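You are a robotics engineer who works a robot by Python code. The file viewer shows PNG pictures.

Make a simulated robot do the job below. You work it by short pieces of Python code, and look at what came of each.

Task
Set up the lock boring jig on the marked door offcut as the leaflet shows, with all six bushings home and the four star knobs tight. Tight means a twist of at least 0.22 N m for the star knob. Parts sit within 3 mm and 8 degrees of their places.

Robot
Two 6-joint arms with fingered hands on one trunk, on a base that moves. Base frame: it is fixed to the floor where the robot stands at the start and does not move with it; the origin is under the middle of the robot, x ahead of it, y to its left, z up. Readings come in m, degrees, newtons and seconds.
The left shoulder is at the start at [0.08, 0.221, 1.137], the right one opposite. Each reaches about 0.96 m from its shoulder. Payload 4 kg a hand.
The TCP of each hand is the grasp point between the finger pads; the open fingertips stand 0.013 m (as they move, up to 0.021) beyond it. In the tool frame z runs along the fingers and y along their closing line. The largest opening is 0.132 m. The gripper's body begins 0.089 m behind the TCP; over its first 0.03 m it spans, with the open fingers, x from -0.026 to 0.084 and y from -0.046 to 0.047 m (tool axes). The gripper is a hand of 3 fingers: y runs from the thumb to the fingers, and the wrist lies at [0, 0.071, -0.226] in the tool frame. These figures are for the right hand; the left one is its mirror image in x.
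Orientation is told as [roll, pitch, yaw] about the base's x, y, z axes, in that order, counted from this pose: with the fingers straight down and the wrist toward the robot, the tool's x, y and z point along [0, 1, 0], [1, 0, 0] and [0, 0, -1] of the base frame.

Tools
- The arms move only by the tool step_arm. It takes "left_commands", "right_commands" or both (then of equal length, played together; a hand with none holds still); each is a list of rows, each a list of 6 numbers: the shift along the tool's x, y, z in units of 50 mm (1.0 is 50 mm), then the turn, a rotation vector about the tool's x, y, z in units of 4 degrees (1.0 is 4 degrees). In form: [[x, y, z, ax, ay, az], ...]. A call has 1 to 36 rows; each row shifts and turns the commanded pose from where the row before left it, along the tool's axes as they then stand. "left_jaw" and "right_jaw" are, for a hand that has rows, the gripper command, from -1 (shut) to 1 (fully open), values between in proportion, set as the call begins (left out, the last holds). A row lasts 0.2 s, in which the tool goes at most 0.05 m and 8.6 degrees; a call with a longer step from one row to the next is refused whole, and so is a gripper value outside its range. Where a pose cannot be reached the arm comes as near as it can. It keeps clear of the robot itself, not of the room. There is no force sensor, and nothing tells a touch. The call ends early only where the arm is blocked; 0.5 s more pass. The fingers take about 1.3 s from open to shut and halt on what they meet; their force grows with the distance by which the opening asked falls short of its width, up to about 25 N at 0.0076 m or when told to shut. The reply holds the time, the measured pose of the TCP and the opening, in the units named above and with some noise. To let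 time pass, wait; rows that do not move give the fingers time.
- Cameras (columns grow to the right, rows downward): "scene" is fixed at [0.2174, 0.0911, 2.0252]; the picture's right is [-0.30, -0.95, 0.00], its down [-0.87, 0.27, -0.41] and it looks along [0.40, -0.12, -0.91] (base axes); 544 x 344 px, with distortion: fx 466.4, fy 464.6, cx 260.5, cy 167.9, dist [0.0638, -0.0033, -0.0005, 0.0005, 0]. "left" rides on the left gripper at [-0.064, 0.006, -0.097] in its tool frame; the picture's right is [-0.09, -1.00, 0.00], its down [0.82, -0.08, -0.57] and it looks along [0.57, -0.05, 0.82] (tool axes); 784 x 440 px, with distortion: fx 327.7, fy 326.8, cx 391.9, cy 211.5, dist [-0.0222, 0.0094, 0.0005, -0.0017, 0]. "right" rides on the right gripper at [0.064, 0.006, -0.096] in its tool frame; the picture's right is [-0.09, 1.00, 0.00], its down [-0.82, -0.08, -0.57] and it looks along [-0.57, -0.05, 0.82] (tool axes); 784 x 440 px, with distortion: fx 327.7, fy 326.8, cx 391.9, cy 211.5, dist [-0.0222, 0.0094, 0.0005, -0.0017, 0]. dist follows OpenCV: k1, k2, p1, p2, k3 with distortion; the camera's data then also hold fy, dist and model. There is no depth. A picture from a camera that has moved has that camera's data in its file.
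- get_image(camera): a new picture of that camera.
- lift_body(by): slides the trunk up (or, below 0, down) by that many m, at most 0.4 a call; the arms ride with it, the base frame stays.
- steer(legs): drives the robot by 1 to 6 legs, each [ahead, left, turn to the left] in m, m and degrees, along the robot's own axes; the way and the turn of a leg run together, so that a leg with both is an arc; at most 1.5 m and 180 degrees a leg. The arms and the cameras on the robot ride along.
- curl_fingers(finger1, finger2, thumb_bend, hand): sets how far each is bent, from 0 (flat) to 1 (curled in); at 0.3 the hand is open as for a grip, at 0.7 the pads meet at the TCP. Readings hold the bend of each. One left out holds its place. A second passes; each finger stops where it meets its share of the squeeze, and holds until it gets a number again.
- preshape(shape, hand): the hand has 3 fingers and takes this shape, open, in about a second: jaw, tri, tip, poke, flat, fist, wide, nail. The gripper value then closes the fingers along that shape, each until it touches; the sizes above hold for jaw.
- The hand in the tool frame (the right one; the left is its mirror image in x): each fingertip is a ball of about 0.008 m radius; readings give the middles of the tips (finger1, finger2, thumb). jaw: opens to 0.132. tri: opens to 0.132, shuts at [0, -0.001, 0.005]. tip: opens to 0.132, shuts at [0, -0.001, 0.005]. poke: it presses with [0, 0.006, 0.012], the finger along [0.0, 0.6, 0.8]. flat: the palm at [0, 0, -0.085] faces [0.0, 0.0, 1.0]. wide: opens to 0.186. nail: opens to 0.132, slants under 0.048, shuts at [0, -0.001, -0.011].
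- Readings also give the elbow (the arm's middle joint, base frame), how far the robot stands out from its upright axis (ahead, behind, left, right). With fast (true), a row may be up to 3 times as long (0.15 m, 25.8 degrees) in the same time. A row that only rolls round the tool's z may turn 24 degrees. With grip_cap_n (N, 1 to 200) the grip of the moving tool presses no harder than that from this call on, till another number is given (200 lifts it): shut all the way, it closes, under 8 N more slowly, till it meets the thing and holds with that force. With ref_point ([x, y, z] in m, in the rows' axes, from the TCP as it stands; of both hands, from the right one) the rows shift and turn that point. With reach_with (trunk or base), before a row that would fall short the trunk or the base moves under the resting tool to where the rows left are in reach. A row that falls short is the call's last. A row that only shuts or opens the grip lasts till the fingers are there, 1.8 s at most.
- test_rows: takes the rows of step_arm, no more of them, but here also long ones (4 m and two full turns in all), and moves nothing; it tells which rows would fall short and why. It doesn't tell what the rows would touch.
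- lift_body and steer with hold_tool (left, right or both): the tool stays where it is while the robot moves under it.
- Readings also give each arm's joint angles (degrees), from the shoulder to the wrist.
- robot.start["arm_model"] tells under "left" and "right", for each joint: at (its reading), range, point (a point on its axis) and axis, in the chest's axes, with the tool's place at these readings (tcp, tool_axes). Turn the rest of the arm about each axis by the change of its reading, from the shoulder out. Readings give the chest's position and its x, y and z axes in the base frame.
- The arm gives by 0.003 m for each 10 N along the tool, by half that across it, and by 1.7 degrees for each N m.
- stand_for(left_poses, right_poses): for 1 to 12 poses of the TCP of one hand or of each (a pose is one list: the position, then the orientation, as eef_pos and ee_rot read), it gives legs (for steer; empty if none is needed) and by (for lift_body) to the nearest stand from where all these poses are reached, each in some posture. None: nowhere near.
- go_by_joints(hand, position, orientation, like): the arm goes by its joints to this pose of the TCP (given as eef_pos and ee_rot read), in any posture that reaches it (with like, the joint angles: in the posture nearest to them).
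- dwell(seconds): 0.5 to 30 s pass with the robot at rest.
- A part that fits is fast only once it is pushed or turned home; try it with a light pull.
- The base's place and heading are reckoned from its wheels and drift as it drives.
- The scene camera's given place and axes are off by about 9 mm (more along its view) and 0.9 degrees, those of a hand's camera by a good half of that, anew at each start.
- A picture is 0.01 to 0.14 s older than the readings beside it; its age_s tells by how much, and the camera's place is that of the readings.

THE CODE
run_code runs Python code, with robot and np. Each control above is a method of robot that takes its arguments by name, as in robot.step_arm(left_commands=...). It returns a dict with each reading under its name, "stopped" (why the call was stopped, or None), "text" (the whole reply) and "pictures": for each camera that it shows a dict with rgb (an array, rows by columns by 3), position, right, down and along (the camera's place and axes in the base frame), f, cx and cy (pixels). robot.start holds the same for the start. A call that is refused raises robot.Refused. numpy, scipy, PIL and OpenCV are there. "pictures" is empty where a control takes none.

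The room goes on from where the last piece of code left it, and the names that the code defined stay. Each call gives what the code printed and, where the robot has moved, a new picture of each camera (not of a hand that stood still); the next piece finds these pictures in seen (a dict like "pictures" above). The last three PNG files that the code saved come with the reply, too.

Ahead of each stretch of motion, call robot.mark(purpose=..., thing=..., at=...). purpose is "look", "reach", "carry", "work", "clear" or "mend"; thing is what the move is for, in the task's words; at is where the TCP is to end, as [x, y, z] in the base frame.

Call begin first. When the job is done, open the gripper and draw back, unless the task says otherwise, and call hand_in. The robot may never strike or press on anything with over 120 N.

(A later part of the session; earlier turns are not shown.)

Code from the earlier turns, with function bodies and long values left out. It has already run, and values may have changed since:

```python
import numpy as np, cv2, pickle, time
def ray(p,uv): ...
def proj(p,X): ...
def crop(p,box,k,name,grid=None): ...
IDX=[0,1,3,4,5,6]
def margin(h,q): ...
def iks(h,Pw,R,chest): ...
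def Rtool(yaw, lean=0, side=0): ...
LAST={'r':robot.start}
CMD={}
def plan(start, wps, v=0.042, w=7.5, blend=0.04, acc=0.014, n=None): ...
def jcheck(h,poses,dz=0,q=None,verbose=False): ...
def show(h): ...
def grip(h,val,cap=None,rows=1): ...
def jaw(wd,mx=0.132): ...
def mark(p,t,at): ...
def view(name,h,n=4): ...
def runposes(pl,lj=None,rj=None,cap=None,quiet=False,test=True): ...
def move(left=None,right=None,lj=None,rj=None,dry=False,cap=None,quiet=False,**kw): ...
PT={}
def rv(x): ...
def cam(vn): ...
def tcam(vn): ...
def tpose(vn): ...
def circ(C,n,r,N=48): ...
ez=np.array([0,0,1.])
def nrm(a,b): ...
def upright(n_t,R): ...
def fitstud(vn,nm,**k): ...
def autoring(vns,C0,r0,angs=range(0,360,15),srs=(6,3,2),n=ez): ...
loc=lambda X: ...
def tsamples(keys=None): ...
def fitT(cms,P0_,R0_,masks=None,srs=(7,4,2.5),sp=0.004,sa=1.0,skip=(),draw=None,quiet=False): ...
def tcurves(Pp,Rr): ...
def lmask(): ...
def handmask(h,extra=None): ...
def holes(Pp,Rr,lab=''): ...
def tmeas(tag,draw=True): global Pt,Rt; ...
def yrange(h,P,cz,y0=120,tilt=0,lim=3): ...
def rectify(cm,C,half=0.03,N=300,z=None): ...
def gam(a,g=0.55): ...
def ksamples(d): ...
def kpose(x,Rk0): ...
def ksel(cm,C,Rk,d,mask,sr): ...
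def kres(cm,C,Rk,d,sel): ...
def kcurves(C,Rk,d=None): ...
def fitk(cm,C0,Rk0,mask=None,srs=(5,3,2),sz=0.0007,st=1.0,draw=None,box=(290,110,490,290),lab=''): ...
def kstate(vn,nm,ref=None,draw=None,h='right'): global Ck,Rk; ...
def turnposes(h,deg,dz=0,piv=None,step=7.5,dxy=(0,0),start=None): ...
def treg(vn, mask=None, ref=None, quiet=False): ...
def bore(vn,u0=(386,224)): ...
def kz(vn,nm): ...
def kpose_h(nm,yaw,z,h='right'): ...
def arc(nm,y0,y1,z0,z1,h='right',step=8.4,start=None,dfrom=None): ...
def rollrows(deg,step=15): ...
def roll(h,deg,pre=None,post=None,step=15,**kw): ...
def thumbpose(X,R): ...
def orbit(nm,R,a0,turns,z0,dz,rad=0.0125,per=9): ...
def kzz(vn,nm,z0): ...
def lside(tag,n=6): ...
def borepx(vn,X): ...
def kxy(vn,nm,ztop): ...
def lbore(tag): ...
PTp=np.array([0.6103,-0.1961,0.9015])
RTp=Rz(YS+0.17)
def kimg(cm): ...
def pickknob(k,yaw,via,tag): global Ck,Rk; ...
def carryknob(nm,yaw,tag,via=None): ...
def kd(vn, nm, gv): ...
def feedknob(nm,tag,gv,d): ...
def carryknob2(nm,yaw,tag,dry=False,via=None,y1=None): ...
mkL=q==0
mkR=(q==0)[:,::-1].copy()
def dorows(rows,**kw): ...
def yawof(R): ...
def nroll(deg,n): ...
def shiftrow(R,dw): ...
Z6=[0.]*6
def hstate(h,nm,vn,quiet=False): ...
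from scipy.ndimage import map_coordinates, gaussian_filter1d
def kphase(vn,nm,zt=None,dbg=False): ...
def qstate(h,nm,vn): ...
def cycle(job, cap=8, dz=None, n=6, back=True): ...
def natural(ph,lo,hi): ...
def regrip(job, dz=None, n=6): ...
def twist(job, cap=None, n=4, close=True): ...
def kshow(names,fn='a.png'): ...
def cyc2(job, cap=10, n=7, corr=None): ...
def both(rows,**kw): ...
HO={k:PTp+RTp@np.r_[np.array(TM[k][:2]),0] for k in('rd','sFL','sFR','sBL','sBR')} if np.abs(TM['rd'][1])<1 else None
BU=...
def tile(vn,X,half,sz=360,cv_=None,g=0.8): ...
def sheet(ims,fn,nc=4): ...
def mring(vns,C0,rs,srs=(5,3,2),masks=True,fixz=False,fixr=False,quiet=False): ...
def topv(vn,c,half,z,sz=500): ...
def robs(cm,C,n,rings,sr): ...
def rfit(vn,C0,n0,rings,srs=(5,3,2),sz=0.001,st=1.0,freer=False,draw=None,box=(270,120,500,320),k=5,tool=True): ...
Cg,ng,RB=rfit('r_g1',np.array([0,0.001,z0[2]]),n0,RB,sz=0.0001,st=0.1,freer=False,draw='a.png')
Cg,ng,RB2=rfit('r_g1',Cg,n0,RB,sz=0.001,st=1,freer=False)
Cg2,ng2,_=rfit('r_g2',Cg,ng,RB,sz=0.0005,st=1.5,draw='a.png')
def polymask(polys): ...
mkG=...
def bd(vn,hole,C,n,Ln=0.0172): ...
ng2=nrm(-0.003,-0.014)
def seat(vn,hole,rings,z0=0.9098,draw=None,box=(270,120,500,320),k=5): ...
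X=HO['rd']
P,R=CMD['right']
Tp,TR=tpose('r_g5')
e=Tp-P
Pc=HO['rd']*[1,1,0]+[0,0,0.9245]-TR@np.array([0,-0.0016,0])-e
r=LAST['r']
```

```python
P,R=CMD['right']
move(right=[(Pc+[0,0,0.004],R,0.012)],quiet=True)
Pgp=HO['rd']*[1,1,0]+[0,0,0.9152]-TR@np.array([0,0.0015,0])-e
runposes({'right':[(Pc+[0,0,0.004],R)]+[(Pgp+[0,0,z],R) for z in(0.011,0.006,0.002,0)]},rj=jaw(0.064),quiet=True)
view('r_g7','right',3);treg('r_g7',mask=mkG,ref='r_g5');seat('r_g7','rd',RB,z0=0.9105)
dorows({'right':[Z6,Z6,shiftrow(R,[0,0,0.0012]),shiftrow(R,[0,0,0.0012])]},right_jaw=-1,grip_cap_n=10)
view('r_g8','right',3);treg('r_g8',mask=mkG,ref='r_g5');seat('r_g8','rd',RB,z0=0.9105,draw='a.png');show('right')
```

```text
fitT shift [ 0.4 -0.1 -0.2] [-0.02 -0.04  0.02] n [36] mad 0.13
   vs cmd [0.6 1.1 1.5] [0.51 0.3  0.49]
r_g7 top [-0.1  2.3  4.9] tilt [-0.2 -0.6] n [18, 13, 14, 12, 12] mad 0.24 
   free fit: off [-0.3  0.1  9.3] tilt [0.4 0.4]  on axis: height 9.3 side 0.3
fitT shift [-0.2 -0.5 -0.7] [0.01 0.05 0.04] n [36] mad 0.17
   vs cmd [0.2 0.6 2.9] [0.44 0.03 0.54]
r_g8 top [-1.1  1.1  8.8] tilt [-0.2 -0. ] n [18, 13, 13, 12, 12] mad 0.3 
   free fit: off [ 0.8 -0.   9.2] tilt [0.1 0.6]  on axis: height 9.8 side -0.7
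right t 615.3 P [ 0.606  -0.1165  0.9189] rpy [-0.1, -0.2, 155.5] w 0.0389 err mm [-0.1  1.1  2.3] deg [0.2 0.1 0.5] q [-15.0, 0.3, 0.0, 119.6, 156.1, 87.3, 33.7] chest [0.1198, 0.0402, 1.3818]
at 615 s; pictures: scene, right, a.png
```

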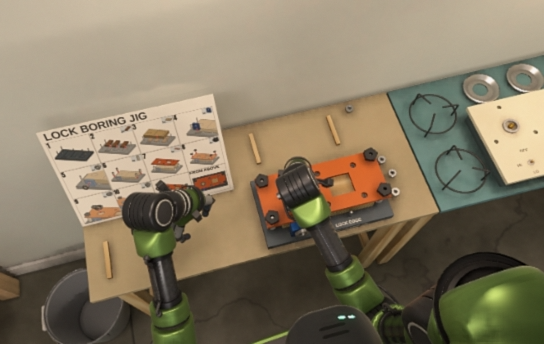

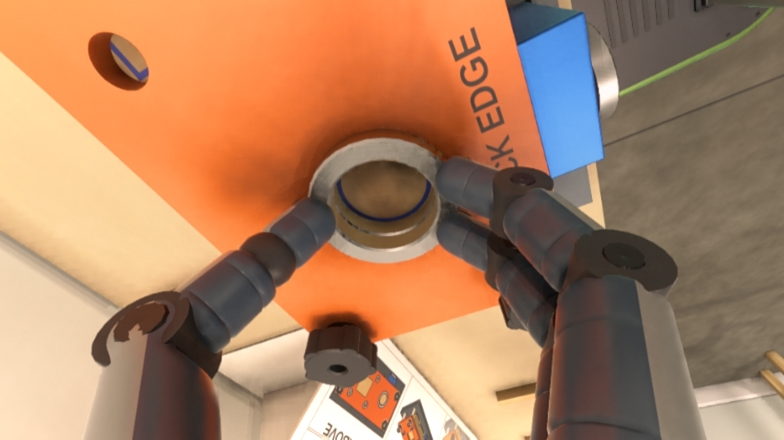

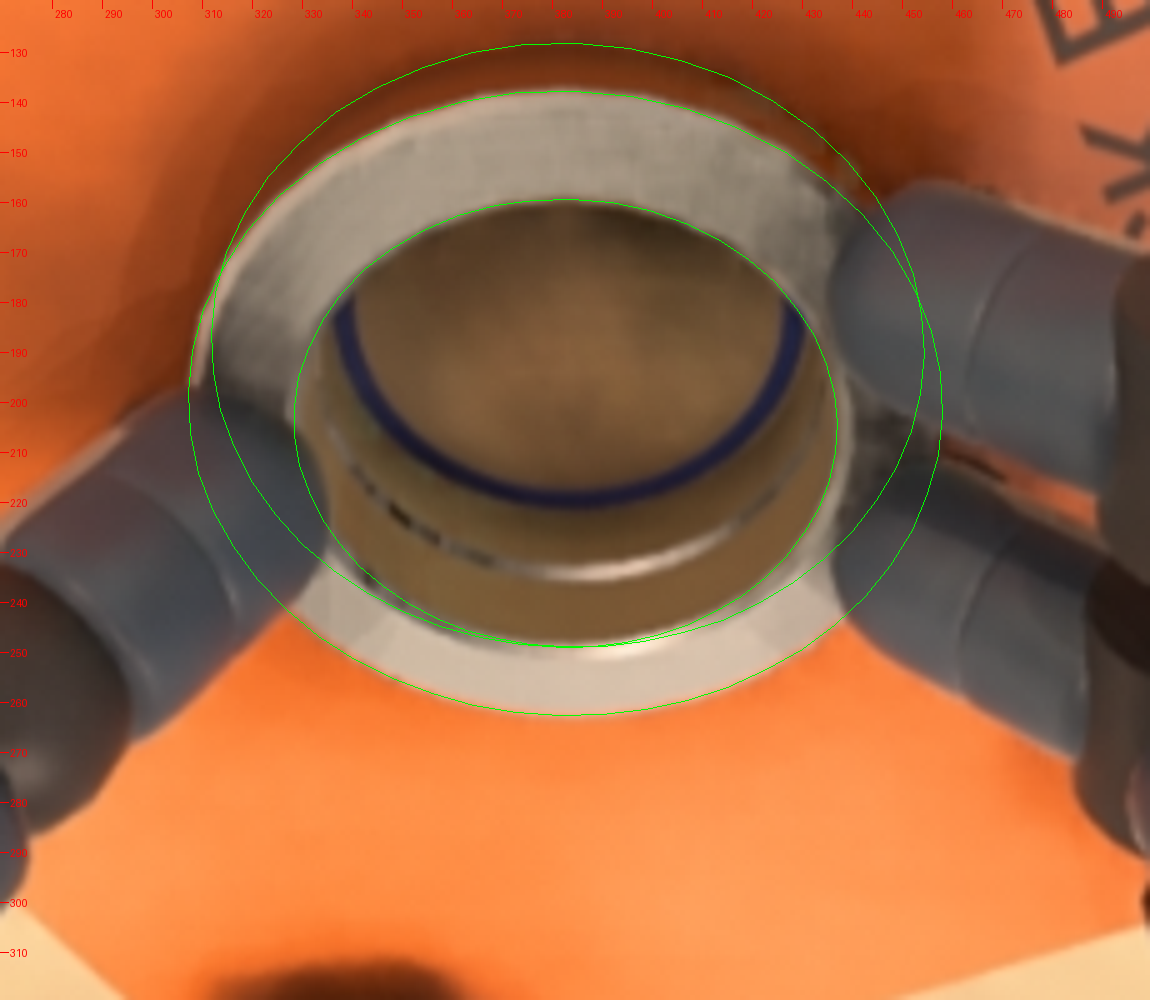

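```python
# flange thickness from the step in the bore, seen in the held view
tc=tcam('r_g2');img=np.asarray(tc['rgb'],float).mean(2)
for vn,C,n in(('r_g1',Cg,ng),('r_g2',Cg2,ng2)):
    tc=tcam(vn);img=np.asarray(tc['rgb'],float).mean(2);zs=np.arange(-0.002,0.021,0.0005);pr=[]
    for z in zs:
        a=np.radians(np.arange(165,196,3));u=np.asarray(proj(tc,C+z*n+0.0201*np.c_[np.cos(a),np.sin(a),0*a]));pr.append(map_coordinates(img,[u[:,1],u[:,0]],order=1).mean())
    print(vn,[(round(z*1000,1),int(p)) for z,p in zip(zs,pr)])
ims=[topv(v,(0.61,-0.39),0.1,z) for z in(0.8447,) for v in('r_b37','r_b23','r_a24')]
sheet(ims,'a.png',3)
tc=tcam('r_b37');tc2=tcam('r_k4h')
def onx(cm,u,x): d=ray(cm,np.array(u,float))[0];o=cm['position'];return ((o+d*(x-o[0])/d[0])*1000).round(1)
print('w .0265 finger1 joints',onx(tc2,(498,181),0.021),onx(tc2,(597,251),0.024),'outer',onx(tc2,(527,180),0.021),onx(tc2,(648,262),0.024),'thumb',onx(tc2,(277,254),0.006),onx(tc2,(155,315),0.012),'outer',onx(tc2,(110,335),0.012))
print([k for k in PT])
```

```text
r_g1 [(np.float64(-2.0), 158), (np.float64(-1.5), 166), (np.float64(-1.0), 167), (np.float64(-0.5), 157), (np.float64(0.0), 130), (np.float64(0.5), 104), (np.float64(1.0), 94), (np.float64(1.5), 93), (np.float64(2.0), 93), (np.float64(2.5), 92), (np.float64(3.0), 92), (np.float64(3.5), 92), (np.float64(4.0), 92), (np.float64(4.5), 92), (np.float64(5.0), 91), (np.float64(5.5), 91), (np.float64(6.0), 91), (np.float64(6.5), 91), (np.float64(7.0), 91), (np.float64(7.5), 94), (np.float64(8.0), 104), (np.float64(8.5), 120), (np.float64(9.0), 127), (np.float64(9.5), 124), (np.float64(10.0), 110), (np.float64(10.5), 95), (np.float64(11.0), 86), (np.float64(11.5), 82), (np.float64(12.0), 80), (np.float64(12.5), 78), (np.float64(13.0), 75), (np.float64(13.5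), 72), (np.float64(14.0), 69), (np.float64(14.5), 67), (np.float64(15.0), 64), (np.float64(15.5), 62), (np.float64(16.0), 60), (np.float64(16.5), 58), (np.float64(17.0), 57), (np.float64(17.5), 57), (np.float64(18.0), 59), (np.float64(18.5), 61), (np.float64(19.0), 62), (np.float64(19.5), 63), (np.float64(20.0), 65), (np.float64(20.5), 66)]
r_g2 [(np.float64(-2.0), 196), (np.float64(-1.5), 203), (np.float64(-1.0), 206), (np.float64(-0.5), 199), (np.float64(0.0), 163), (np.float64(0.5), 107), (np.float64(1.0), 75), (np.float64(1.5), 70), (np.float64(2.0), 70), (np.float64(2.5), 70), (np.float64(3.0), 69), (np.float64(3.5), 69), (np.float64(4.0), 69), (np.float64(4.5), 69), (np.float64(5.0), 69), (np.float64(5.5), 69), (np.float64(6.0), 69), (np.float64(6.5), 68), (np.float64(7.0), 69), (np.float64(7.5), 78), (np.float64(8.0), 107), (np.float64(8.5), 146), (np.float64(9.0), 165), (np.float64(9.5), 160), (np.float64(10.0), 135), (np.float64(10.5), 99), (np.float64(11.0), 77), (np.float64(11.5), 70), (np.float64(12.0), 70), (np.float64(12.5), 70), (np.float64(13.0), 70), (np.float64(13.5), 70), (np.float64(14.0), 70), (np.float64(14.5), 70), (np.float64(15.0), 70), (np.float64(15.5), 70), (np.float64(16.0), 70), (np.float64(16.5), 71), (np.float64(17.0), 72), (np.float64(17.5), 76), (np.float64(18.0), 81), (np.float64(18.5), 84), (np.float64(19.0), 84), (np.float64(19.5), 79), (np.float64(20.0), 67), (np.float64(20.5), 51)]
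w .0265 finger1 joints [ 21.   35.3 -14.5] [ 24.   44.7 -46.8] outer [ 21.   42.9 -15.2] [ 24.   51.6 -50.4] thumb [  6.  -28.4 -20.6] [ 12.  -47.5 -45.2] outer [ 12.  -54.7 -49.8]
['bBL', 'bBLb', 'bFL', 'bFR', 'big', 'blBL', 'blBR', 'blFL', 'blFR', 'bu1', 'bu2', 'bu3', 'bu4', 'cBL', 'cBR', 'cFL', 'cFR', 'dBL', 'dBR', 'dBRb', 'dFL', 'dFR', 'dqBL', 'dqBR', 'dqFL', 'dqFR', 'eb', 'k1BL', 'k1BR', 'k1FL', 'k1FR', 'k2BL', 'k2BR', 'k2FL', 'k2FR', 'k3BL', 'k3BR', 'k3FR', 'kn1', 'kn2', 'kn3', 'kn4', 'lfR', 'oBL', 'oFL', 'oFLb', 'oFR', 'oFRb', 'p1BL', 'p1BR', 'p1FL', 'p1FR', 'p2BL', 'p2BLb', 'p2BR', 'p2FL', 'p2FR', 'p3BL', 'p3BLb', 'p3BR', 'p3FL', 'p3FR', 'p3FRb', 'pinBL', 'pinBR', 'pinFL', 'pinFR', 'pinL', 'pinR', 'qBL', 'qBR', 'qFL', 'qFR', 'sBL', 'sBR', 'sFL', 'sFR', 'sbBL', 'sbBR', 'sbFL', 'slBL', 'slBR', 'slFL', 'slFR', 'sp1', 'sp2', 'sp3', 'sp4', 'stBL', 'stBR', 'stFL', 'stFR', 'tFL', 'bBR', 'bBRb', 'bFLb', 'blFLb', 'blFRb', 'oBR', 'sbFR', 'k3FL', 'dFRb']
at 615 s; pictures: a.png
```

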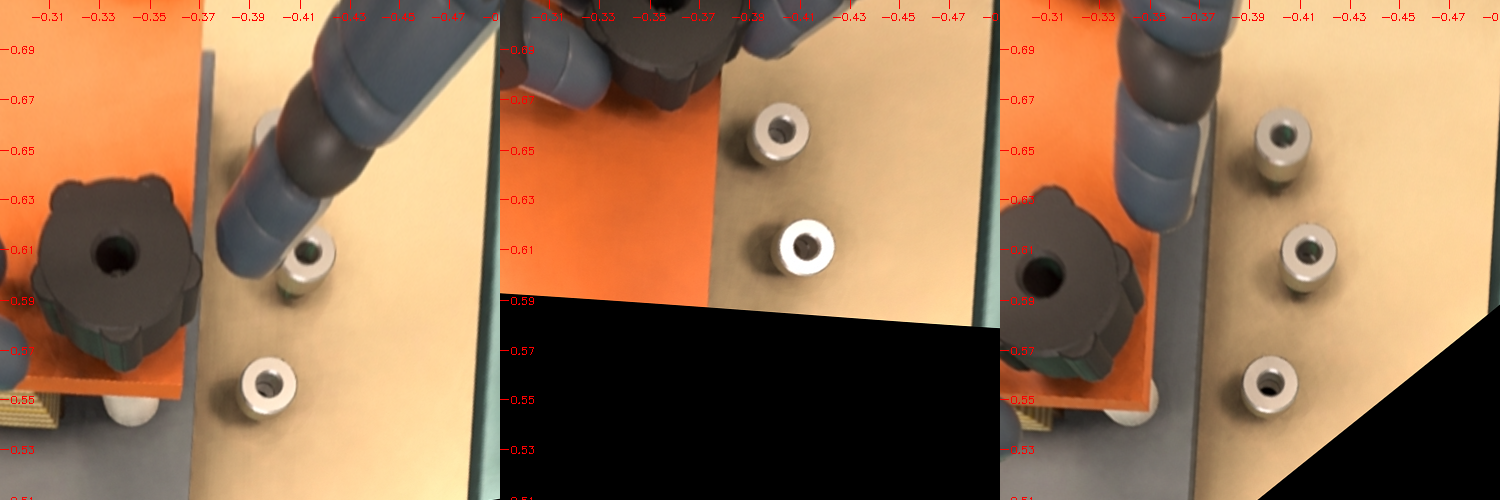

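```python
def hspheres(w=0.028,wrist=True):
    dw=(w-0.0265)/2;S=[]
    def seg(a,b,ra,rb,n=5):
        for t in np.linspace(0,1,n): S.append(np.r_[np.array(a)*(1-t)+np.array(b)*t,ra*(1-t)+rb*t])
    for sx in(.012,-.012):
        seg((sx,.0212+dw,.005),(sx,.035+dw*.9,-.015),.008,.009);seg((sx*1.1,.035+dw*.9,-.015),(sx*1.2,.044+dw*.6,-.047),.009,.0115);seg((sx*1.25,.044+dw*.6,-.047),(sx*1.25,.036,-.09),.0115,.013)
    seg((0,-.022-dw,.004),(0,-.033-dw*.9,-.017),.008,.009);seg((0,-.033-dw*.9,-.017),(0,-.046-dw*.6,-.047),.009,.012);seg((0,-.046-dw*.6,-.047),(0,-.036,-.09),.012,.013)
    for x in(-.021,0.0,.025,.05,.079):
        for y in(-.041,-.02,0,.02,.042):
            for z in(-.094,-.114): S.append(np.array([x,y,z,.005]))
    if wrist:
        S.append(np.array([0,.02,-.16,.05]));S.append(np.array([0,.071,-.226,.055]));S.append(np.array([0,0,-.226,.05]))
    return np.array(S)
def sdbox(p,c,hs,R_):
    q=np.abs((p-c)@R_)-hs;return np.linalg.norm(np.maximum(q,0),axis=1)+np.minimum(q.max(1),0)
def sdcyl(p,c,r_,z0,z1):
    q=np.c_[np.linalg.norm(p[:,:2]-c[:2],axis=1)-r_,np.abs(p[:,2]-(z0+z1)/2)-(z1-z0)/2];return np.linalg.norm(np.maximum(q,0),axis=1)+np.minimum(q.max(1),0)
BU['bu1']=np.array([0.5580,-0.3989,0.8396]);BU['bu2']=np.array([0.6123,-0.4148,0.8396]);BU['bu3']=np.array([0.6608,-0.4046,0.8396]);BU['bu4']=np.array([0.8479,-0.3838,0.8396])
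def hclear(P,R,w=0.028,skip=(),placed=(),parts=False):
    S=hspheres(w);p=S[:,:3]@R.T+P;r_=S[:,3];D={}
    D['plate']=sdbox(p,PTp*[1,1,0]+RTp@np.array([-0.015,0,0])+[0,0,0.833],np.array([0.11,0.1755,0.0117]),RTp)
    if 'tmpl' not in skip: D['tmpl']=sdbox(p,PTp-[0,0,0.005],np.array([0.07,0.167,0.005]),RTp)
    for k in('FL','FR','BL','BR'):
        D['kn'+k]=sdcyl(p,PT['st'+k],0.0194,0.909,0.923);D['sp'+k]=sdcyl(p,PT['st'+k],0.009,0.844,0.9)
    for k in('bu1','bu2','bu3','bu4'):
        if k not in skip: D[k]=sdcyl(p,BU[k],0.0115,0.82,0.8396)
    for k in placed: D[k]=sdcyl(p,HO[k],0.028 if k=='rd' else 0.0115,0.9,0.9115)
    D['wall']=(0.886+(p[:,1]+0.36)*0.06875)-p[:,0]
    D={k:(v-r_).min() for k,v in D.items()};k=min(D,key=D.get)
    return (D if parts else (round(D[k]*1000,1),k))
def Rt2(yaw,ty=0,tx=0): return Rtool(yaw)@rv(np.radians([tx,ty,0]))
def mgn(P,R,cz):
    qs=iks('right',np.array(P),R,np.array([0.1207,0.0392,cz]));return (round(margin('right',qs[0]),1),qs[0][IDX].round().astype(int).tolist()) if qs else (-99,None)
CT=np.array([0,0.002,0.001])
import time;t0=time.time()
for b in('bu1','bu2','bu3'):
    print(b)
    for ty in(0,-6,-12,6,12):
        print('  ty',ty,[(yw,hclear(BU[b]-Rt2(yw,ty)@CT,Rt2(yw,ty),skip=(b,))[0]) for yw in(-10,0,10,20,30,40,50,60,90,120,130,140,150)])
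print(time.time()-t0)
```

```text
bu1
  ty 0 [(-10, np.float64(6.6)), (0, np.float64(6.6)), (10, np.float64(2.7)), (20, np.float64(-3.1)), (30, np.float64(-8.1)), (40, np.float64(-12.0)), (50, np.float64(-14.7)), (60, np.float64(-15.0)), (90, np.float64(-14.6)), (120, np.float64(-15.0)), (130, np.float64(-13.1)), (140, np.float64(-9.6)), (150, np.float64(-5.0))]
  ty -6 [(-10, np.float64(0.9)), (0, np.float64(0.9)), (10, np.float64(-3.2)), (20, np.float64(-8.7)), (30, np.float64(-13.2)), (40, np.float64(-16.4)), (50, np.float64(-16.8)), (60, np.float64(-17.3)), (90, np.float64(-13.8)), (120, np.float64(-12.0)), (130, np.float64(-8.8)), (140, np.float64(-5.8)), (150, np.float64(-0.4))]
  ty -12 [(-10, np.float64(-5.9)), (0, np.float64(-5.9)), (10, np.float64(-9.0)), (20, np.float64(-14.1)), (30, np.float64(-14.3)), (40, np.float64(-14.3)), (50, np.float64(-18.6)), (60, np.float64(-18.6)), (90, np.float64(-13.2)), (120, np.float64(-9.6)), (130, np.float64(-6.8)), (140, np.float64(-2.1)), (150, np.float64(0.6))]
  ty 6 [(-10, np.float64(9.4)), (0, np.float64(7.2)), (10, np.float64(4.5)), (20, np.float64(0.7)), (30, np.float64(-4.1)), (40, np.float64(-8.1)), (50, np.float64(-11.0)), (60, np.float64(-13.4)), (90, np.float64(-14.9)), (120, np.float64(-16.8)), (130, np.float64(-17.8)), (140, np.float64(-16.4)), (150, np.float64(-11.0))]
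  ty 12 [(-10, np.float64(8.9)), (0, np.float64(6.3)), (10, np.float64(5.1)), (20, np.float64(1.8)), (30, np.float64(-1.3)), (40, np.float64(-5.3)), (50, np.float64(-9.1)), (60, np.float64(-10.6)), (90, np.float64(-14.3)), (120, np.float64(-14.3)), (130, np.float64(-18.6)), (140, np.float64(-18.6)), (150, np.float64(-18.6))]
bu2
  ty 0 [(-10, np.float64(2.1)), (0, np.float64(3.4)), (10, np.float64(6.3)), (20, np.float64(4.3)), (30, np.float64(2.4)), (40, np.float64(0.4)), (50, np.float64(-2.4)), (60, np.float64(-3.9)), (90, np.float64(-2.6)), (120, np.float64(-3.0)), (130, np.float64(-0.7)), (140, np.float64(2.9)), (150, np.float64(7.6))]
  ty -6 [(-10, np.float64(-2.2)), (0, np.float64(-0.7)), (10, np.float64(-2.2)), (20, np.float64(-2.2)), (30, np.float64(-2.2)), (40, np.float64(-3.6)), (50, np.float64(-5.6)), (60, np.float64(-6.1)), (90, np.float64(-2.8)), (120, np.float64(-0.9)), (130, np.float64(2.3)), (140, np.float64(6.6)), (150, np.float64(7.6))]
  ty -12 [(-10, np.float64(-5.9)), (0, np.float64(-5.9)), (10, np.float64(-8.0)), (20, np.float64(-11.9)), (30, np.float64(-11.9)), (40, np.float64(-11.9)), (50, np.float64(-11.9)), (60, np.float64(-11.9)), (90, np.float64(-2.7)), (120, np.float64(1.8)), (130, np.float64(5.7)), (140, np.float64(5.6)), (150, np.float64(6.9))]
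  ty 6 [(-10, np.float64(3.0)), (0, np.float64(4.0)), (10, np.float64(6.5)), (20, np.float64(3.9)), (30, np.float64(1.7)), (40, np.float64(1.3)), (50, np.float64(0.1)), (60, np.float64(-2.3)), (90, np.float64(-2.1)), (120, np.float64(-5.9)), (130, np.float64(-4.5)), (140, np.float64(-1.6)), (150, np.float64(2.4))]
  ty 12 [(-10, np.float64(4.0)), (0, np.float64(4.7)), (10, np.float64(6.9)), (20, np.float64(3.2)), (30, np.float64(1.1)), (40, np.float64(0.5)), (50, np.float64(2.0)), (60, np.float64(-0.1)), (90, np.float64(-2.4)), (120, np.float64(-9.1)), (130, np.float64(-8.4)), (140, np.float64(-6.4)), (150, np.float64(-3.7))]
bu3
  ty 0 [(-10, np.float64(6.3)), (0, np.float64(3.6)), (10, np.float64(2.4)), (20, np.float64(-0.3)), (30, np.float64(-3.4)), (40, np.float64(-5.7)), (50, np.float64(-7.5)), (60, np.float64(-14.8)), (90, np.float64(-13.0)), (120, np.float64(-15.0)), (130, np.float64(-13.2)), (140, np.float64(-9.7)), (150, np.float64(-5.1))]
  ty -6 [(-10, np.float64(0.9)), (0, np.float64(0.9)), (10, np.float64(0.9)), (20, np.float64(-1.3)), (30, np.float64(-3.9)), (40, np.float64(-6.9)), (50, np.float64(-13.6)), (60, np.float64(-17.8)), (90, np.float64(-13.1)), (120, np.float64(-12.3)), (130, np.float64(-9.0)), (140, np.float64(-5.9)), (150, np.float64(-0.8))]
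  ty -12 [(-10, np.float64(-5.9)), (0, np.float64(-5.9)), (10, np.float64(-5.9)), (20, np.float64(-5.9)), (30, np.float64(-9.0)), (40, np.float64(-14.6)), (50, np.float64(-18.6)), (60, np.float64(-18.6)), (90, np.float64(-13.2)), (120, np.float64(-9.7)), (130, np.float64(-7.0)), (140, np.float64(-2.2)), (150, np.float64(0.5))]
  ty 6 [(-10, np.float64(5.8)), (0, np.float64(3.2)), (10, np.float64(2.3)), (20, np.float64(0.6)), (30, np.float64(-2.5)), (40, np.float64(-4.7)), (50, np.float64(-5.9)), (60, np.float64(-9.3)), (90, np.float64(-13.5)), (120, np.float64(-16.8)), (130, np.float64(-17.8)), (140, np.float64(-16.6)), (150, np.float64(-10.9))]
  ty 12 [(-10, np.float64(5.2)), (0, np.float64(2.9)), (10, np.float64(2.2)), (20, np.float64(1.6)), (30, np.float64(-1.4)), (40, np.float64(-3.5)), (50, np.float64(-4.7)), (60, np.float64(-5.1)), (90, np.float64(-13.2)), (120, np.float64(-14.3)), (130, np.float64(-18.6)), (140, np.float64(-18.6)), (150, np.float64(-18.6))]
0.6774318218231201
at 615 s; pictures: none, as the robot has not moved
```

```python
def allq(P,R,cz,h='right'):
    return [(round(margin(h,q),1),q[IDX].round().astype(int).tolist()) for q in iks(h,np.array(P),R,np.array([0.1207,0.0392,cz]))]
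for cz in(1.38,1.45,1.48,1.50,1.52,1.55):
    print('chest',cz)
    for b in('bu1','bu2','bu3'):
        print('  ',b,'y0:',allq(BU[b],Rt2(0),cz),'\n        y177:',allq(BU[b],Rt2(177),cz))
```

```text
chest 1.38
   bu1 y0: [(np.float64(-21.3), [27, 16, 86, 155, 136, 140]), (np.float64(-21.3), [27, 16, 86, -25, -136, -39])] 
        y177: [(np.float64(5.6), [36, -3, 109, -158, 73, -33]), (np.float64(25.5), [36, -3, 109, 22, -73, 146])]
   bu2 y0: [(np.float64(-17.6), [26, 25, 72, 158, 133, 144]), (np.float64(-17.6), [26, 25, 72, -22, -133, -36])] 
        y177: [(np.float64(4.2), [34, 5, 100, -160, 71, -31]), (np.float64(23.4), [34, 5, 100, 20, -71, 149])]
   bu3 y0: [(np.float64(-14.2), [23, 33, 60, 161, 129, 150]), (np.float64(-14.2), [23, 33, 60, -19, -129, -30])] 
        y177: [(np.float64(1.7), [29, 11, 93, -162, 68, -27]), (np.float64(19.5), [29, 11, 93, 18, -68, 153])]
chest 1.45
   bu1 y0: [(np.float64(-52.2), [27, 75, -50, 161, 63, 168]), (np.float64(-52.2), [27, 75, -50, -19, -63, -12])] 
        y177: [(np.float64(7.5), [36, -4, 98, -157, 62, -38]), (np.float64(30.4), [36, -4, 98, 23, -62, 142])]
   bu2 y0: [(np.float64(-6.0), [26, 26, 59, 161, 121, 150]), (np.float64(-6.0), [26, 26, 59, -19, -121, -30])] 
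        y177: [(np.float64(6.1), [34, 5, 89, -158, 60, -36]), (np.float64(28.0), [34, 5, 89, 22, -60, 144])]
   bu3 y0: [(np.float64(-0.8), [23, 36, 43, 164, 116, 155]), (np.float64(-0.8), [23, 36, 43, -16, -116, -25])] 
        y177: [(np.float64(3.6), [29, 10, 82, -160, 57, -32]), (np.float64(23.6), [29, 10, 82, 20, -57, 148])]
chest 1.48
   bu1 y0: [(np.float64(-46.0), [27, 70, -44, 161, 64, 167]), (np.float64(-46.1), [27, 70, -44, -19, -64, -13])] 
        y177: [(np.float64(8.7), [36, -3, 93, -155, 57, -41]), (np.float64(32.7), [36, -3, 93, 25, -57, 139])]
   bu2 y0: [(np.float64(-0.2), [26, 28, 51, 162, 115, 152]), (np.float64(-0.2), [26, 28, 51, -18, -115, -28])] 
        y177: [(np.float64(7.4), [34, 5, 84, -157, 55, -38]), (np.float64(30.3), [34, 5, 84, 23, -55, 142])]
   bu3 y0: [(np.float64(-0.9), [23, 40, 30, 165, 107, 158]), (np.float64(7.5), [23, 40, 31, -15, -107, -22])] 
        y177: [(np.float64(4.9), [29, 11, 76, -159, 52, -34]), (np.float64(25.9), [29, 11, 76, 21, -52, 146])]
chest 1.5
   bu1 y0: [(np.float64(-1.9), [27, 18, 64, 161, 117, 150]), (np.float64(-1.9), [27, 18, 64, -19, -117, -30])] 
        y177: [(np.float64(9.6), [36, -3, 89, -154, 54, -42]), (np.float64(34.5), [36, -3, 89, 26, -54, 138])]
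   bu2 y0: [(np.float64(1.4), [26, 30, 45, 163, 111, 154]), (np.float64(4.3), [26, 30, 45, -17, -111, -26])] 
        y177: [(np.float64(8.4), [34, 6, 80, -156, 52, -40]), (np.float64(32.1), [34, 6, 80, 24, -52, 140])]
   bu3 y0: [] 
        y177: [(np.float64(6.0), [29, 12, 72, -158, 49, -36]), (np.float64(27.6), [29, 12, 72, 22, -49, 144])]
chest 1.52
   bu1 y0: [(np.float64(2.0), [27, 19, 58, 162, 113, 152]), (np.float64(2.0), [27, 19, 58, -18, -113, -28])] 
        y177: [(np.float64(10.8), [36, -2, 85, -153, 51, -44]), (np.float64(36.4), [36, -2, 85, 27, -51, 136])]
   bu2 y0: [(np.float64(0.9), [26, 32, 37, 163, 105, 155]), (np.float64(9.6), [26, 32, 37, -17, -105, -25])] 
        y177: [(np.float64(9.6), [34, 6, 75, -154, 49, -42]), (np.float64(34.1), [34, 6, 75, 26, -49, 138])]
   bu3 y0: [] 
        y177: [(np.float64(7.3), [29, 13, 67, -157, 45, -38]), (np.float64(29.6), [29, 13, 67, 23, -45, 142])]
chest 1.55
   bu1 y0: [(np.float64(-26.8), [27, 57, -25, 162, 70, 165]), (np.float64(-26.8), [27, 57, -25, -18, -70, -15])] 
        y177: [(np.float64(13.0), [36, -1, 79, -151, 47, -48]), (np.float64(39.7), [36, -1, 79, 29, -47, 132])]
   bu2 y0: [] 
        y177: [(np.float64(12.1), [34, 8, 68, -152, 44, -46]), (np.float64(37.6), [34, 8, 68, 28, -44, 134])]
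   bu3 y0: [] 
        y177: [(np.float64(10.1), [29, 14, 59, -154, 40, -41]), (np.float64(33.3), [29, 14, 59, 26, -40, 139])]
at 615 s; pictures: none, as the robot has not moved
```

```python
print(PT['sp4'],PT['bu4'])
mk0=mkR;mkR=mkG
C_,r_=mring(['r_g0','r_g1','r_k4l','r_k4g'],BU['bu4']-[0,0,0.0007],[0.0112,0.0053],srs=(5,3,2),fixz=True,masks=False);mkR=mk0
sheet([tile(v,C_-[0,0,0.005],0.03,cv_=[circ(C_,ez,x) for x in r_]) for v in ['r_g0','r_g1','r_k4l','r_k4g']],'a.png')
for cz in(1.382,1.35):
  for yw in(80,86,92,100):
    print(cz,yw,[(ln,float(hclear(BU['bu4']-Rtool(yw,ln)@CT,Rtool(yw,ln),skip=('bu4',))[0]),float(mgn(BU['bu4']-Rtool(yw,ln)@CT,Rtool(yw,ln),cz)[0])) for ln in(4,6,8,10,12)])
for k in('sFL','sFR','sBL','sBR'):
    print(k,allq(HO[k]+[0,0,0.02],Rt2(177),1.382),allq(HO[k]+[0,0,0.02],Rt2(190),1.382))
```

```text
[ 0.8502 -0.4192  0.8674] [ 0.8479 -0.3838  0.8394]
ring [ 0.8482 -0.3837  0.8389] D [24.19  9.34] n 202 mad 0.32
1.382 80 [(4, -10.0, -99.0), (6, -2.1, -99.0), (8, 5.9, 20.2), (10, 12.6, 24.1), (12, 13.9, 23.5)]
1.382 86 [(4, -2.8, -99.0), (6, 3.3, 19.0), (8, 8.9, 24.8), (10, 14.4, 24.2), (12, 15.9, 23.7)]
1.382 92 [(4, -0.4, 17.7), (6, 5.2, 25.0), (8, 10.7, 24.4), (10, 16.3, 23.9), (12, 18.0, 23.5)]
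1.382 100 [(4, 1.8, 24.3), (6, 7.6, 23.7), (8, 13.2, 23.2), (10, 17.6, 22.9), (12, 21.0, 22.6)]
1.35 80 [(4, -10.0, 19.5), (6, -2.1, 23.8), (8, 5.9, 23.3), (10, 12.6, 22.8), (12, 13.9, 22.4)]
1.35 86 [(4, -2.8, 24.3), (6, 3.3, 23.7), (8, 8.9, 23.2), (10, 14.4, 22.8), (12, 15.9, 22.5)]
1.35 92 [(4, -0.4, 23.7), (6, 5.2, 23.2), (8, 10.7, 22.8), (10, 16.3, 22.4), (12, 18.0, 22.1)]
1.35 100 [(4, 1.8, 22.3), (6, 7.6, 21.9), (8, 13.2, 21.5), (10, 17.6, 21.2), (12, 21.0, 21.0)]
sFL [(np.float64(-14.9), [1, -9, 129, 179, 81, 1]), (np.float64(-6.6), [1, -9, 129, -1, -81, -179])] [(np.float64(-6.7), [4, -9, 129, -171, 82, -13]), (np.float64(4.6), [4, -9, 129, 9, -82, 167])]
sFR [(np.float64(-4.9), [20, -7, 127, -169, 82, -15]), (np.float64(7.1), [20, -7, 127, 11, -82, 165])] [(np.float64(4.5), [23, -6, 126, -159, 86, -28]), (np.float64(20.2), [23, -6, 126, 21, -86, 152])]
sBL [(np.float64(-15.2), [2, 4, 115, 179, 80, 1]), (np.float64(-7.0), [2, 4, 115, -1, -80, -179])] [(np.float64(-6.9), [4, 5, 115, -171, 81, -13]), (np.float64(4.5), [4, 5, 115, 9, -81, 167])]
sBR [(np.float64(-7.3), [17, 6, 113, -171, 80, -12]), (np.float64(4.0), [17, 6, 113, 9, -80, 168])] [(np.float64(2.0), [19, 7, 112, -162, 83, -25]), (np.float64(17.1), [19, 7, 112, 18, -83, 155])]
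at 615 s; pictures: a.png
```

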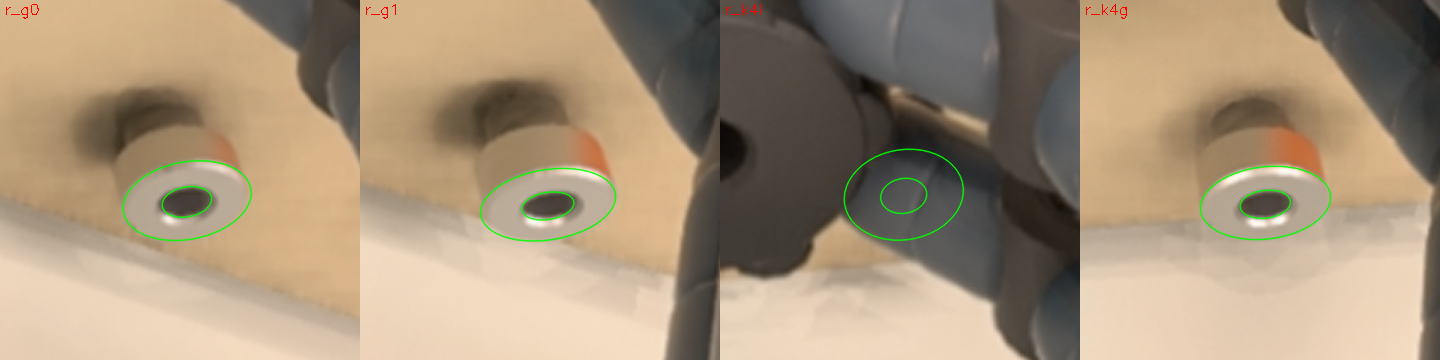

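```python
BU['bu4']=np.array([0.8482,-0.3837,0.8396])
CT=np.array([0,0.002,0.0005])
Rg=Rtool(100,9);Pg=BU['bu4']-Rg@CT-[0.0015,0.0012,-0.002]
P,R=CMD['right'];back=-Rg[:,2]
wp=[(P+[0,0,0.035],R),(np.array([0.78,-0.34,0.945]),Rtool(110,7)),(Pg+back*0.05,Rg),(Pg+back*0.02,Rg,0.012)]
pl=plan(CMD['right'],wp,blend=0.025);m=jcheck('right',pl);print(m,len(pl));print([hclear(a,b,0.042,skip=(),placed=('rd',)) for a,b in pl[2:]])
assert m[0]>1
mark('reach','small bushing',Pg)
move(right=wp,blend=0.025,rj=jaw(0.042))
view('r_u4','right',3);crop(cam('r_u4'),(320,120,450,240),8,'a.png',10)
```

```text
(np.float64(8.6), np.float64(11.2), array([ 12.7,  40.6,   0. ,  49. , 142.4,  68.4,  78. ])) 14
[(np.float64(25.7), 'rd'), (np.float64(33.2), 'rd'), (np.float64(32.9), 'tmpl'), (np.float64(31.6), 'tmpl'), (np.float64(39.8), 'tmpl'), (np.float64(60.3), 'tmpl'), (np.float64(77.0), 'wall'), (np.float64(53.3), 'wall'), (np.float64(33.1), 'wall'), (np.float64(23.5), 'wall'), (np.float64(21.4), 'wall'), (np.float64(16.3), 'bu4')]
right t 619.4 P [ 0.8452 -0.3848  0.8611] rpy [-8.7, 1.3, 100.3] w 0.0424 err mm [ 1.4  2.1 -0.8] deg [0.2 0.2 0.4] q [12.6, 40.1, 0.0, 50.1, 142.9, 68.8, 77.3] chest [0.1223, 0.0391, 1.3831]
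at 619 s; pictures: scene, right, a.png
```

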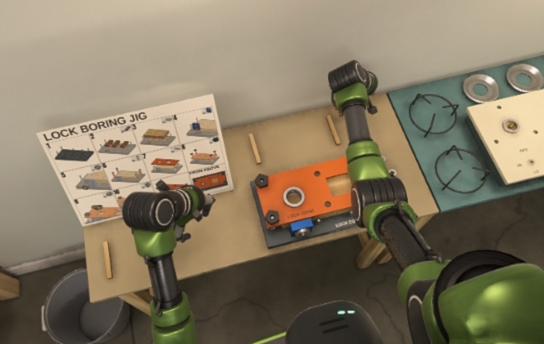

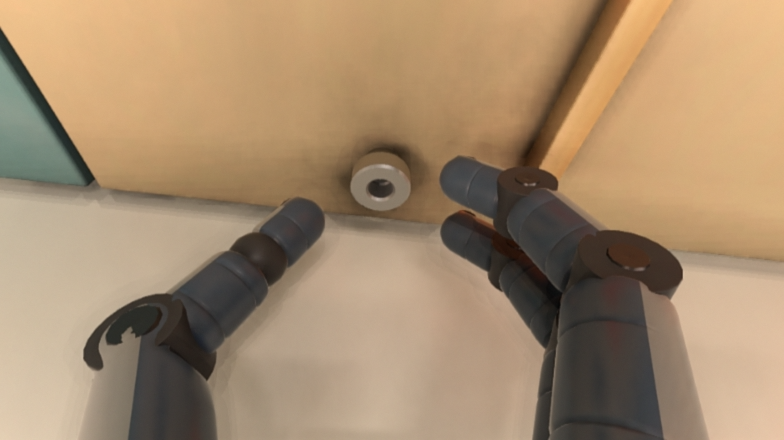

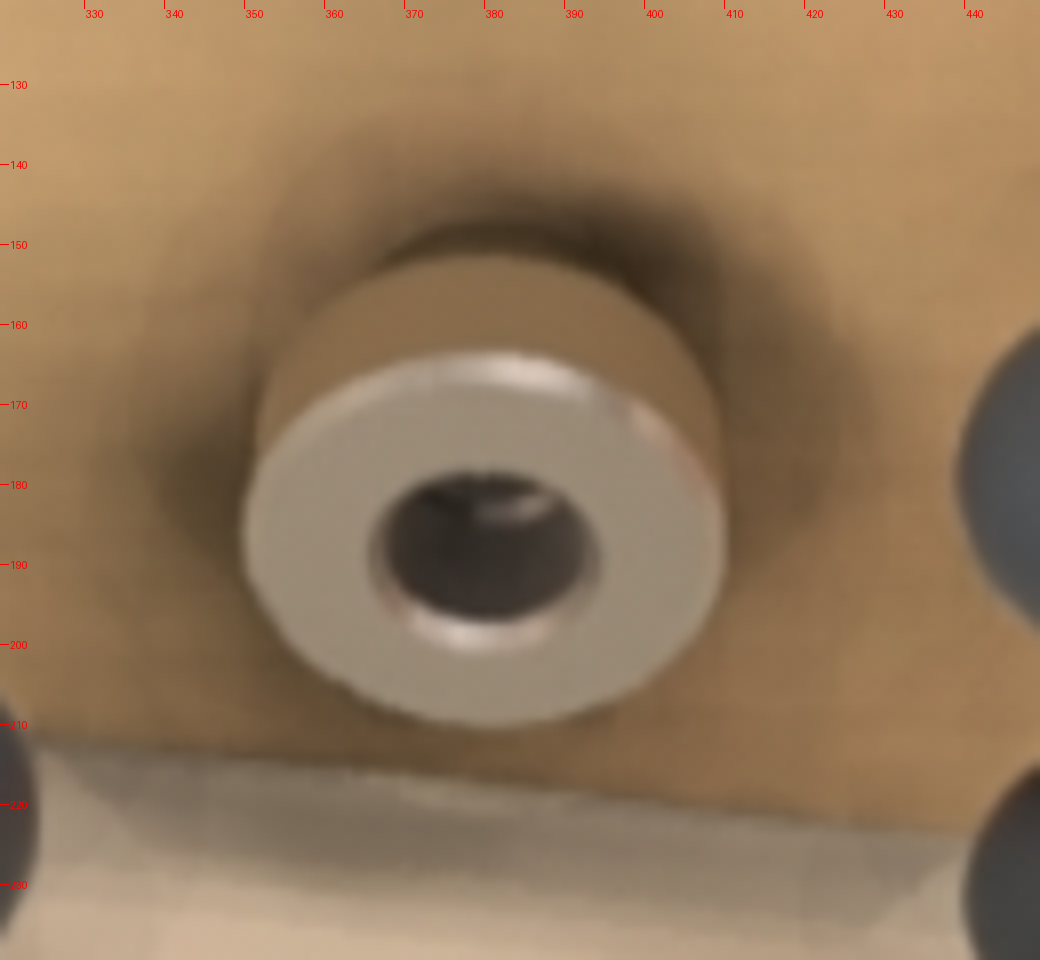

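```python
Tp,TR=tpose('r_u4');n0=TR.T@-ez;C0=TR.T@(BU['bu4']-[0,0,0.001]-Tp);print(C0)
def ringsS(R_=0.0118,rb=0.005): return [(0,R_,list(range(-70,71,10)),0,4),(0,R_+0.0003,list(range(130,231,10)),0,4),(0,rb-0.0003,list(range(-45,46,15)),0,4),(0,rb,list(range(135,226,15)),0,4),(0.0084,R_,list(range(-45,46,10)),0,3)]
RS=ringsS();sb=(320,120,450,260)
Cu,nu,_=rfit('r_u4',C0,n0,RS,srs=(5,3,2),sz=0.0002,st=0.1,draw='a.png',box=sb,k=8)
Cu_,nu_,RS2=rfit('r_u4',Cu,n0,RS+[(0.002,0.0118,[80,85,90,95,100,260,265,270,275,280],0,3)],srs=(2,1.5),sz=0.0001,st=0.05,freer=True)
print((Tp+TR@Cu))
```

```text
[0.001  0.0007 0.0215]
r_u4 top [ 0.4 -0.1 21.2] tilt [8.6 1.2] n [15, 11, 7, 7, 10] mad 0.15 
r_u4 top [ 0.1 -0.2 21.2] tilt [8.7 1.2] n [15, 11, 7, 7, 10, 10] mad 0.11 ('r', array([12.17, 11.89,  5.29,  4.65, 12.08, 12.18]))
[ 0.8488 -0.3844  0.839 ]
at 619 s; pictures: a.png
```

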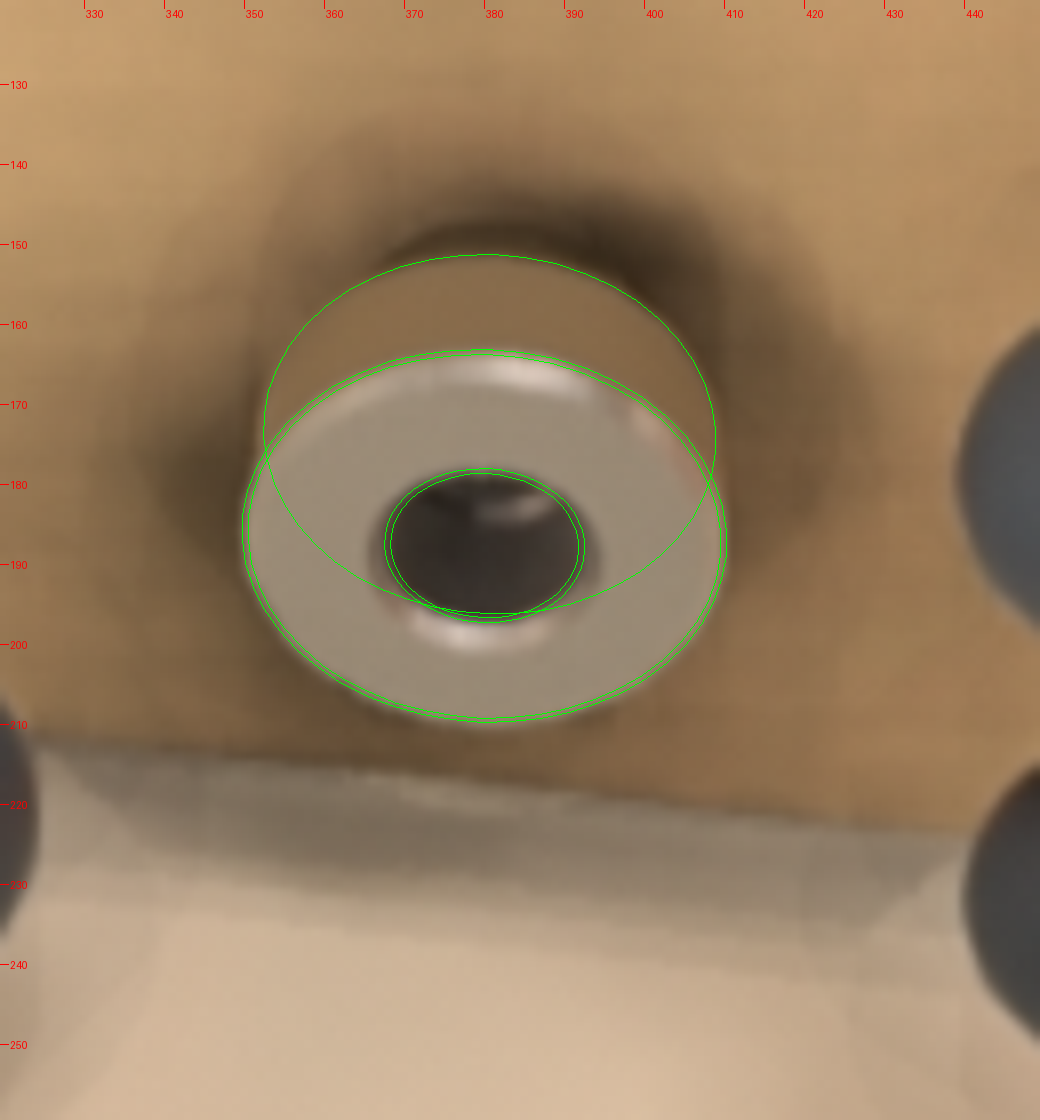

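```python
RS=[(0,0.012,list(range(-70,71,10)),0,4),(0,0.0122,list(range(130,231,10)),0,4),(0,0.0049,list(range(-45,46,15)),0,4),(0,0.005,list(range(135,226,15)),0,4),(0.0084,0.012,list(range(-45,46,10)),0,3)]
Cu,nu,_=rfit('r_u4',Cu,n0,RS,srs=(3,2),sz=0.0005,st=0.1)
GT=np.array([0,0.0022,0.0015]);dt=Cu-GT;P,R=CMD['right']
move(right=[(P+TR@(dt*[1,1,0.4]),R,0.012),(P+TR@dt,R,0.008)],blend=0.005,rj=jaw(0.034))
grip('right',-1,10)
view('r_u4g','right',3);Tp,TR=tpose('r_u4g');n0=TR.T@-ez
Cu,nu,_=rfit('r_u4g',GT,n0,RS,srs=(6,3,2),sz=0.0005,st=0.3,draw='a.png',box=(320,150,450,280),k=8)
```

```text
r_u4 top [-0.1 -0.2 21.8] tilt [8.7 1.2] n [15, 11, 7, 7, 10] mad 0.11 
right t 620.5 P [ 0.8487 -0.385   0.8386] rpy [-8.7, 1.3, 100.4] w 0.034 err mm [ 1.3  4.1 -3.3] deg [0.2 0.2 0.5] q [12.7, 41.9, 0.0, 43.5, 141.7, 64.9, 80.4] chest [0.1223, 0.0391, 1.3831]
grip right 0.0149 [0.65, 0.66, 0.65] [[0.012, 0.0173, 0.0059], [-0.0118, 0.0147, 0.0048], [0.0004, -0.0159, 0.0036]]
r_u4g top [-0.6  2.8  1.3] tilt [6.1 0.6] n [15, 11, 7, 7, 10] mad 0.25
at 622 s; pictures: scene, right, a.png
```

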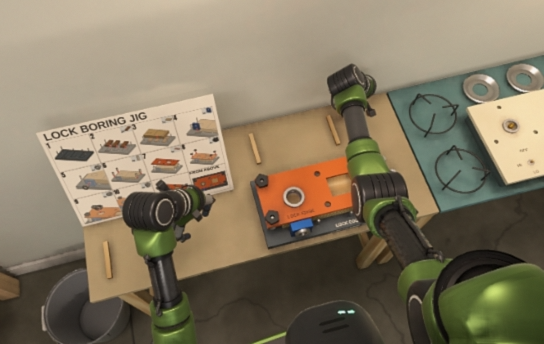

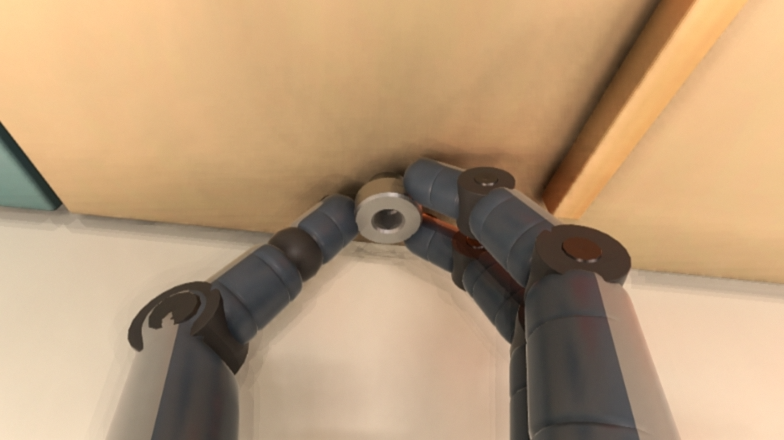

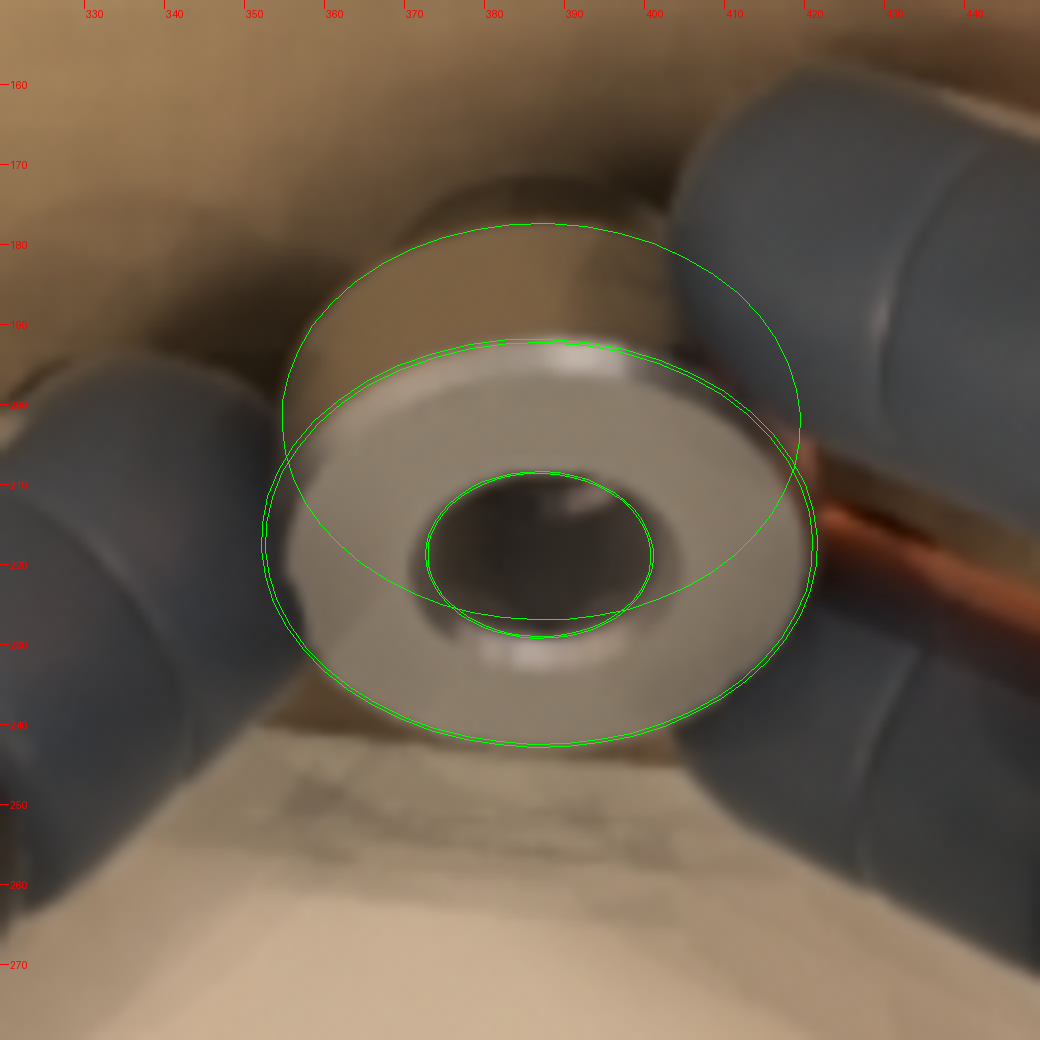

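```python
LN=0.017
def placepose(hole,yaw,C,n,hz=0.0055,off=(0.0008,0.001,0.0003)):
    Rq=Rtool(yaw);Rq=upright(n,Rq)@Rq;return HO[hole]+[0,0,hz]-Rq@(C+LN*n)-np.array(off),Rq
Pq,Rq=placepose('sBL',125,Cu,nrm(np.radians(5.5),np.radians(0.4)))
P,R=CMD['right'];u_=(P-Pq)*[1,1,0];u_/=np.linalg.norm(u_)
wp=[(P-R[:,2]*0.02,R,0.02),(P+[-0.035,0.02,0.095],Rtool(105,7)),(Pq+0.04*u_+[0,0,0.03],Rq),(Pq+[0,0,0.01],Rq,0.02),(Pq,Rq,0.008)]
pl=plan(CMD['right'],wp,blend=0.025);m=jcheck('right',pl);print(m,len(pl));print([hclear(a,b,0.016,skip=('bu4',),placed=('rd',)) for a,b in pl])
assert m[0]>1
mark('carry','small bushing',Pq);move(right=wp,blend=0.025)
view('r_u4h','right',4)
sb=(320,150,450,280)
Cu,nu,_=rfit('r_u4h',Cu,nu,RS,srs=(6,3,2),sz=0.0005,st=3,draw='a.png',box=sb,k=8)
mkS=polymask([[(115,440),(120,310),(200,275),(270,225),(330,188),(355,165),(400,150),(440,152),(520,165),(525,200),(640,235),(680,440),(505,440),(505,325),(450,280),(400,255),(340,258),(290,305),(255,350),(245,440)]])
treg('r_u4h',mask=mkS);d=bd('r_u4h','sBL',Cu,nu,LN)
```

```text
(np.float64(13.7), np.float64(10.7), array([ -4. ,   6.1,   0. , 113.3, 148.7,  91.5,  52.2])) 12
[(np.float64(17.9), 'wall'), (np.float64(23.9), 'wall'), (np.float64(35.4), 'wall'), (np.float64(53.5), 'wall'), (np.float64(80.1), 'wall'), (np.float64(60.9), 'tmpl'), (np.float64(41.8), 'tmpl'), (np.float64(37.2), 'tmpl'), (np.float64(33.8), 'tmpl'), (np.float64(25.3), 'tmpl'), (np.float64(16.2), 'tmpl'), (np.float64(9.2), 'tmpl')]
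right t 624.8 P [ 0.6514 -0.204   0.9241] rpy [-5.3, 0.1, 125.5] w 0.0148 err mm [ 0.  -1.9 -0.8] deg [0.1 0.3 0.5] q [-3.6, 6.1, 0.0, 113.6, 149.4, 91.5, 51.3] chest [0.121, 0.0402, 1.3823]
r_u4h top [-1.2  1.8  1.6] tilt [7.  3.6] n [14, 11, 7, 7, 10] mad 0.4 
fitT shift [-0.1 -1.   0.6] [-0.41  0.74  0.2 ] n [66] mad 0.23
   vs cmd [-0.5  0.1 -0.1] [ 0.26 -0.5   0.7 ]
   hole-nose [ 1.1  0.7 -4.9] tilt [-2.6  2. ] vs cmd [-0.5  0.1 -0.1]
at 625 s; pictures: scene, right, a.png
```

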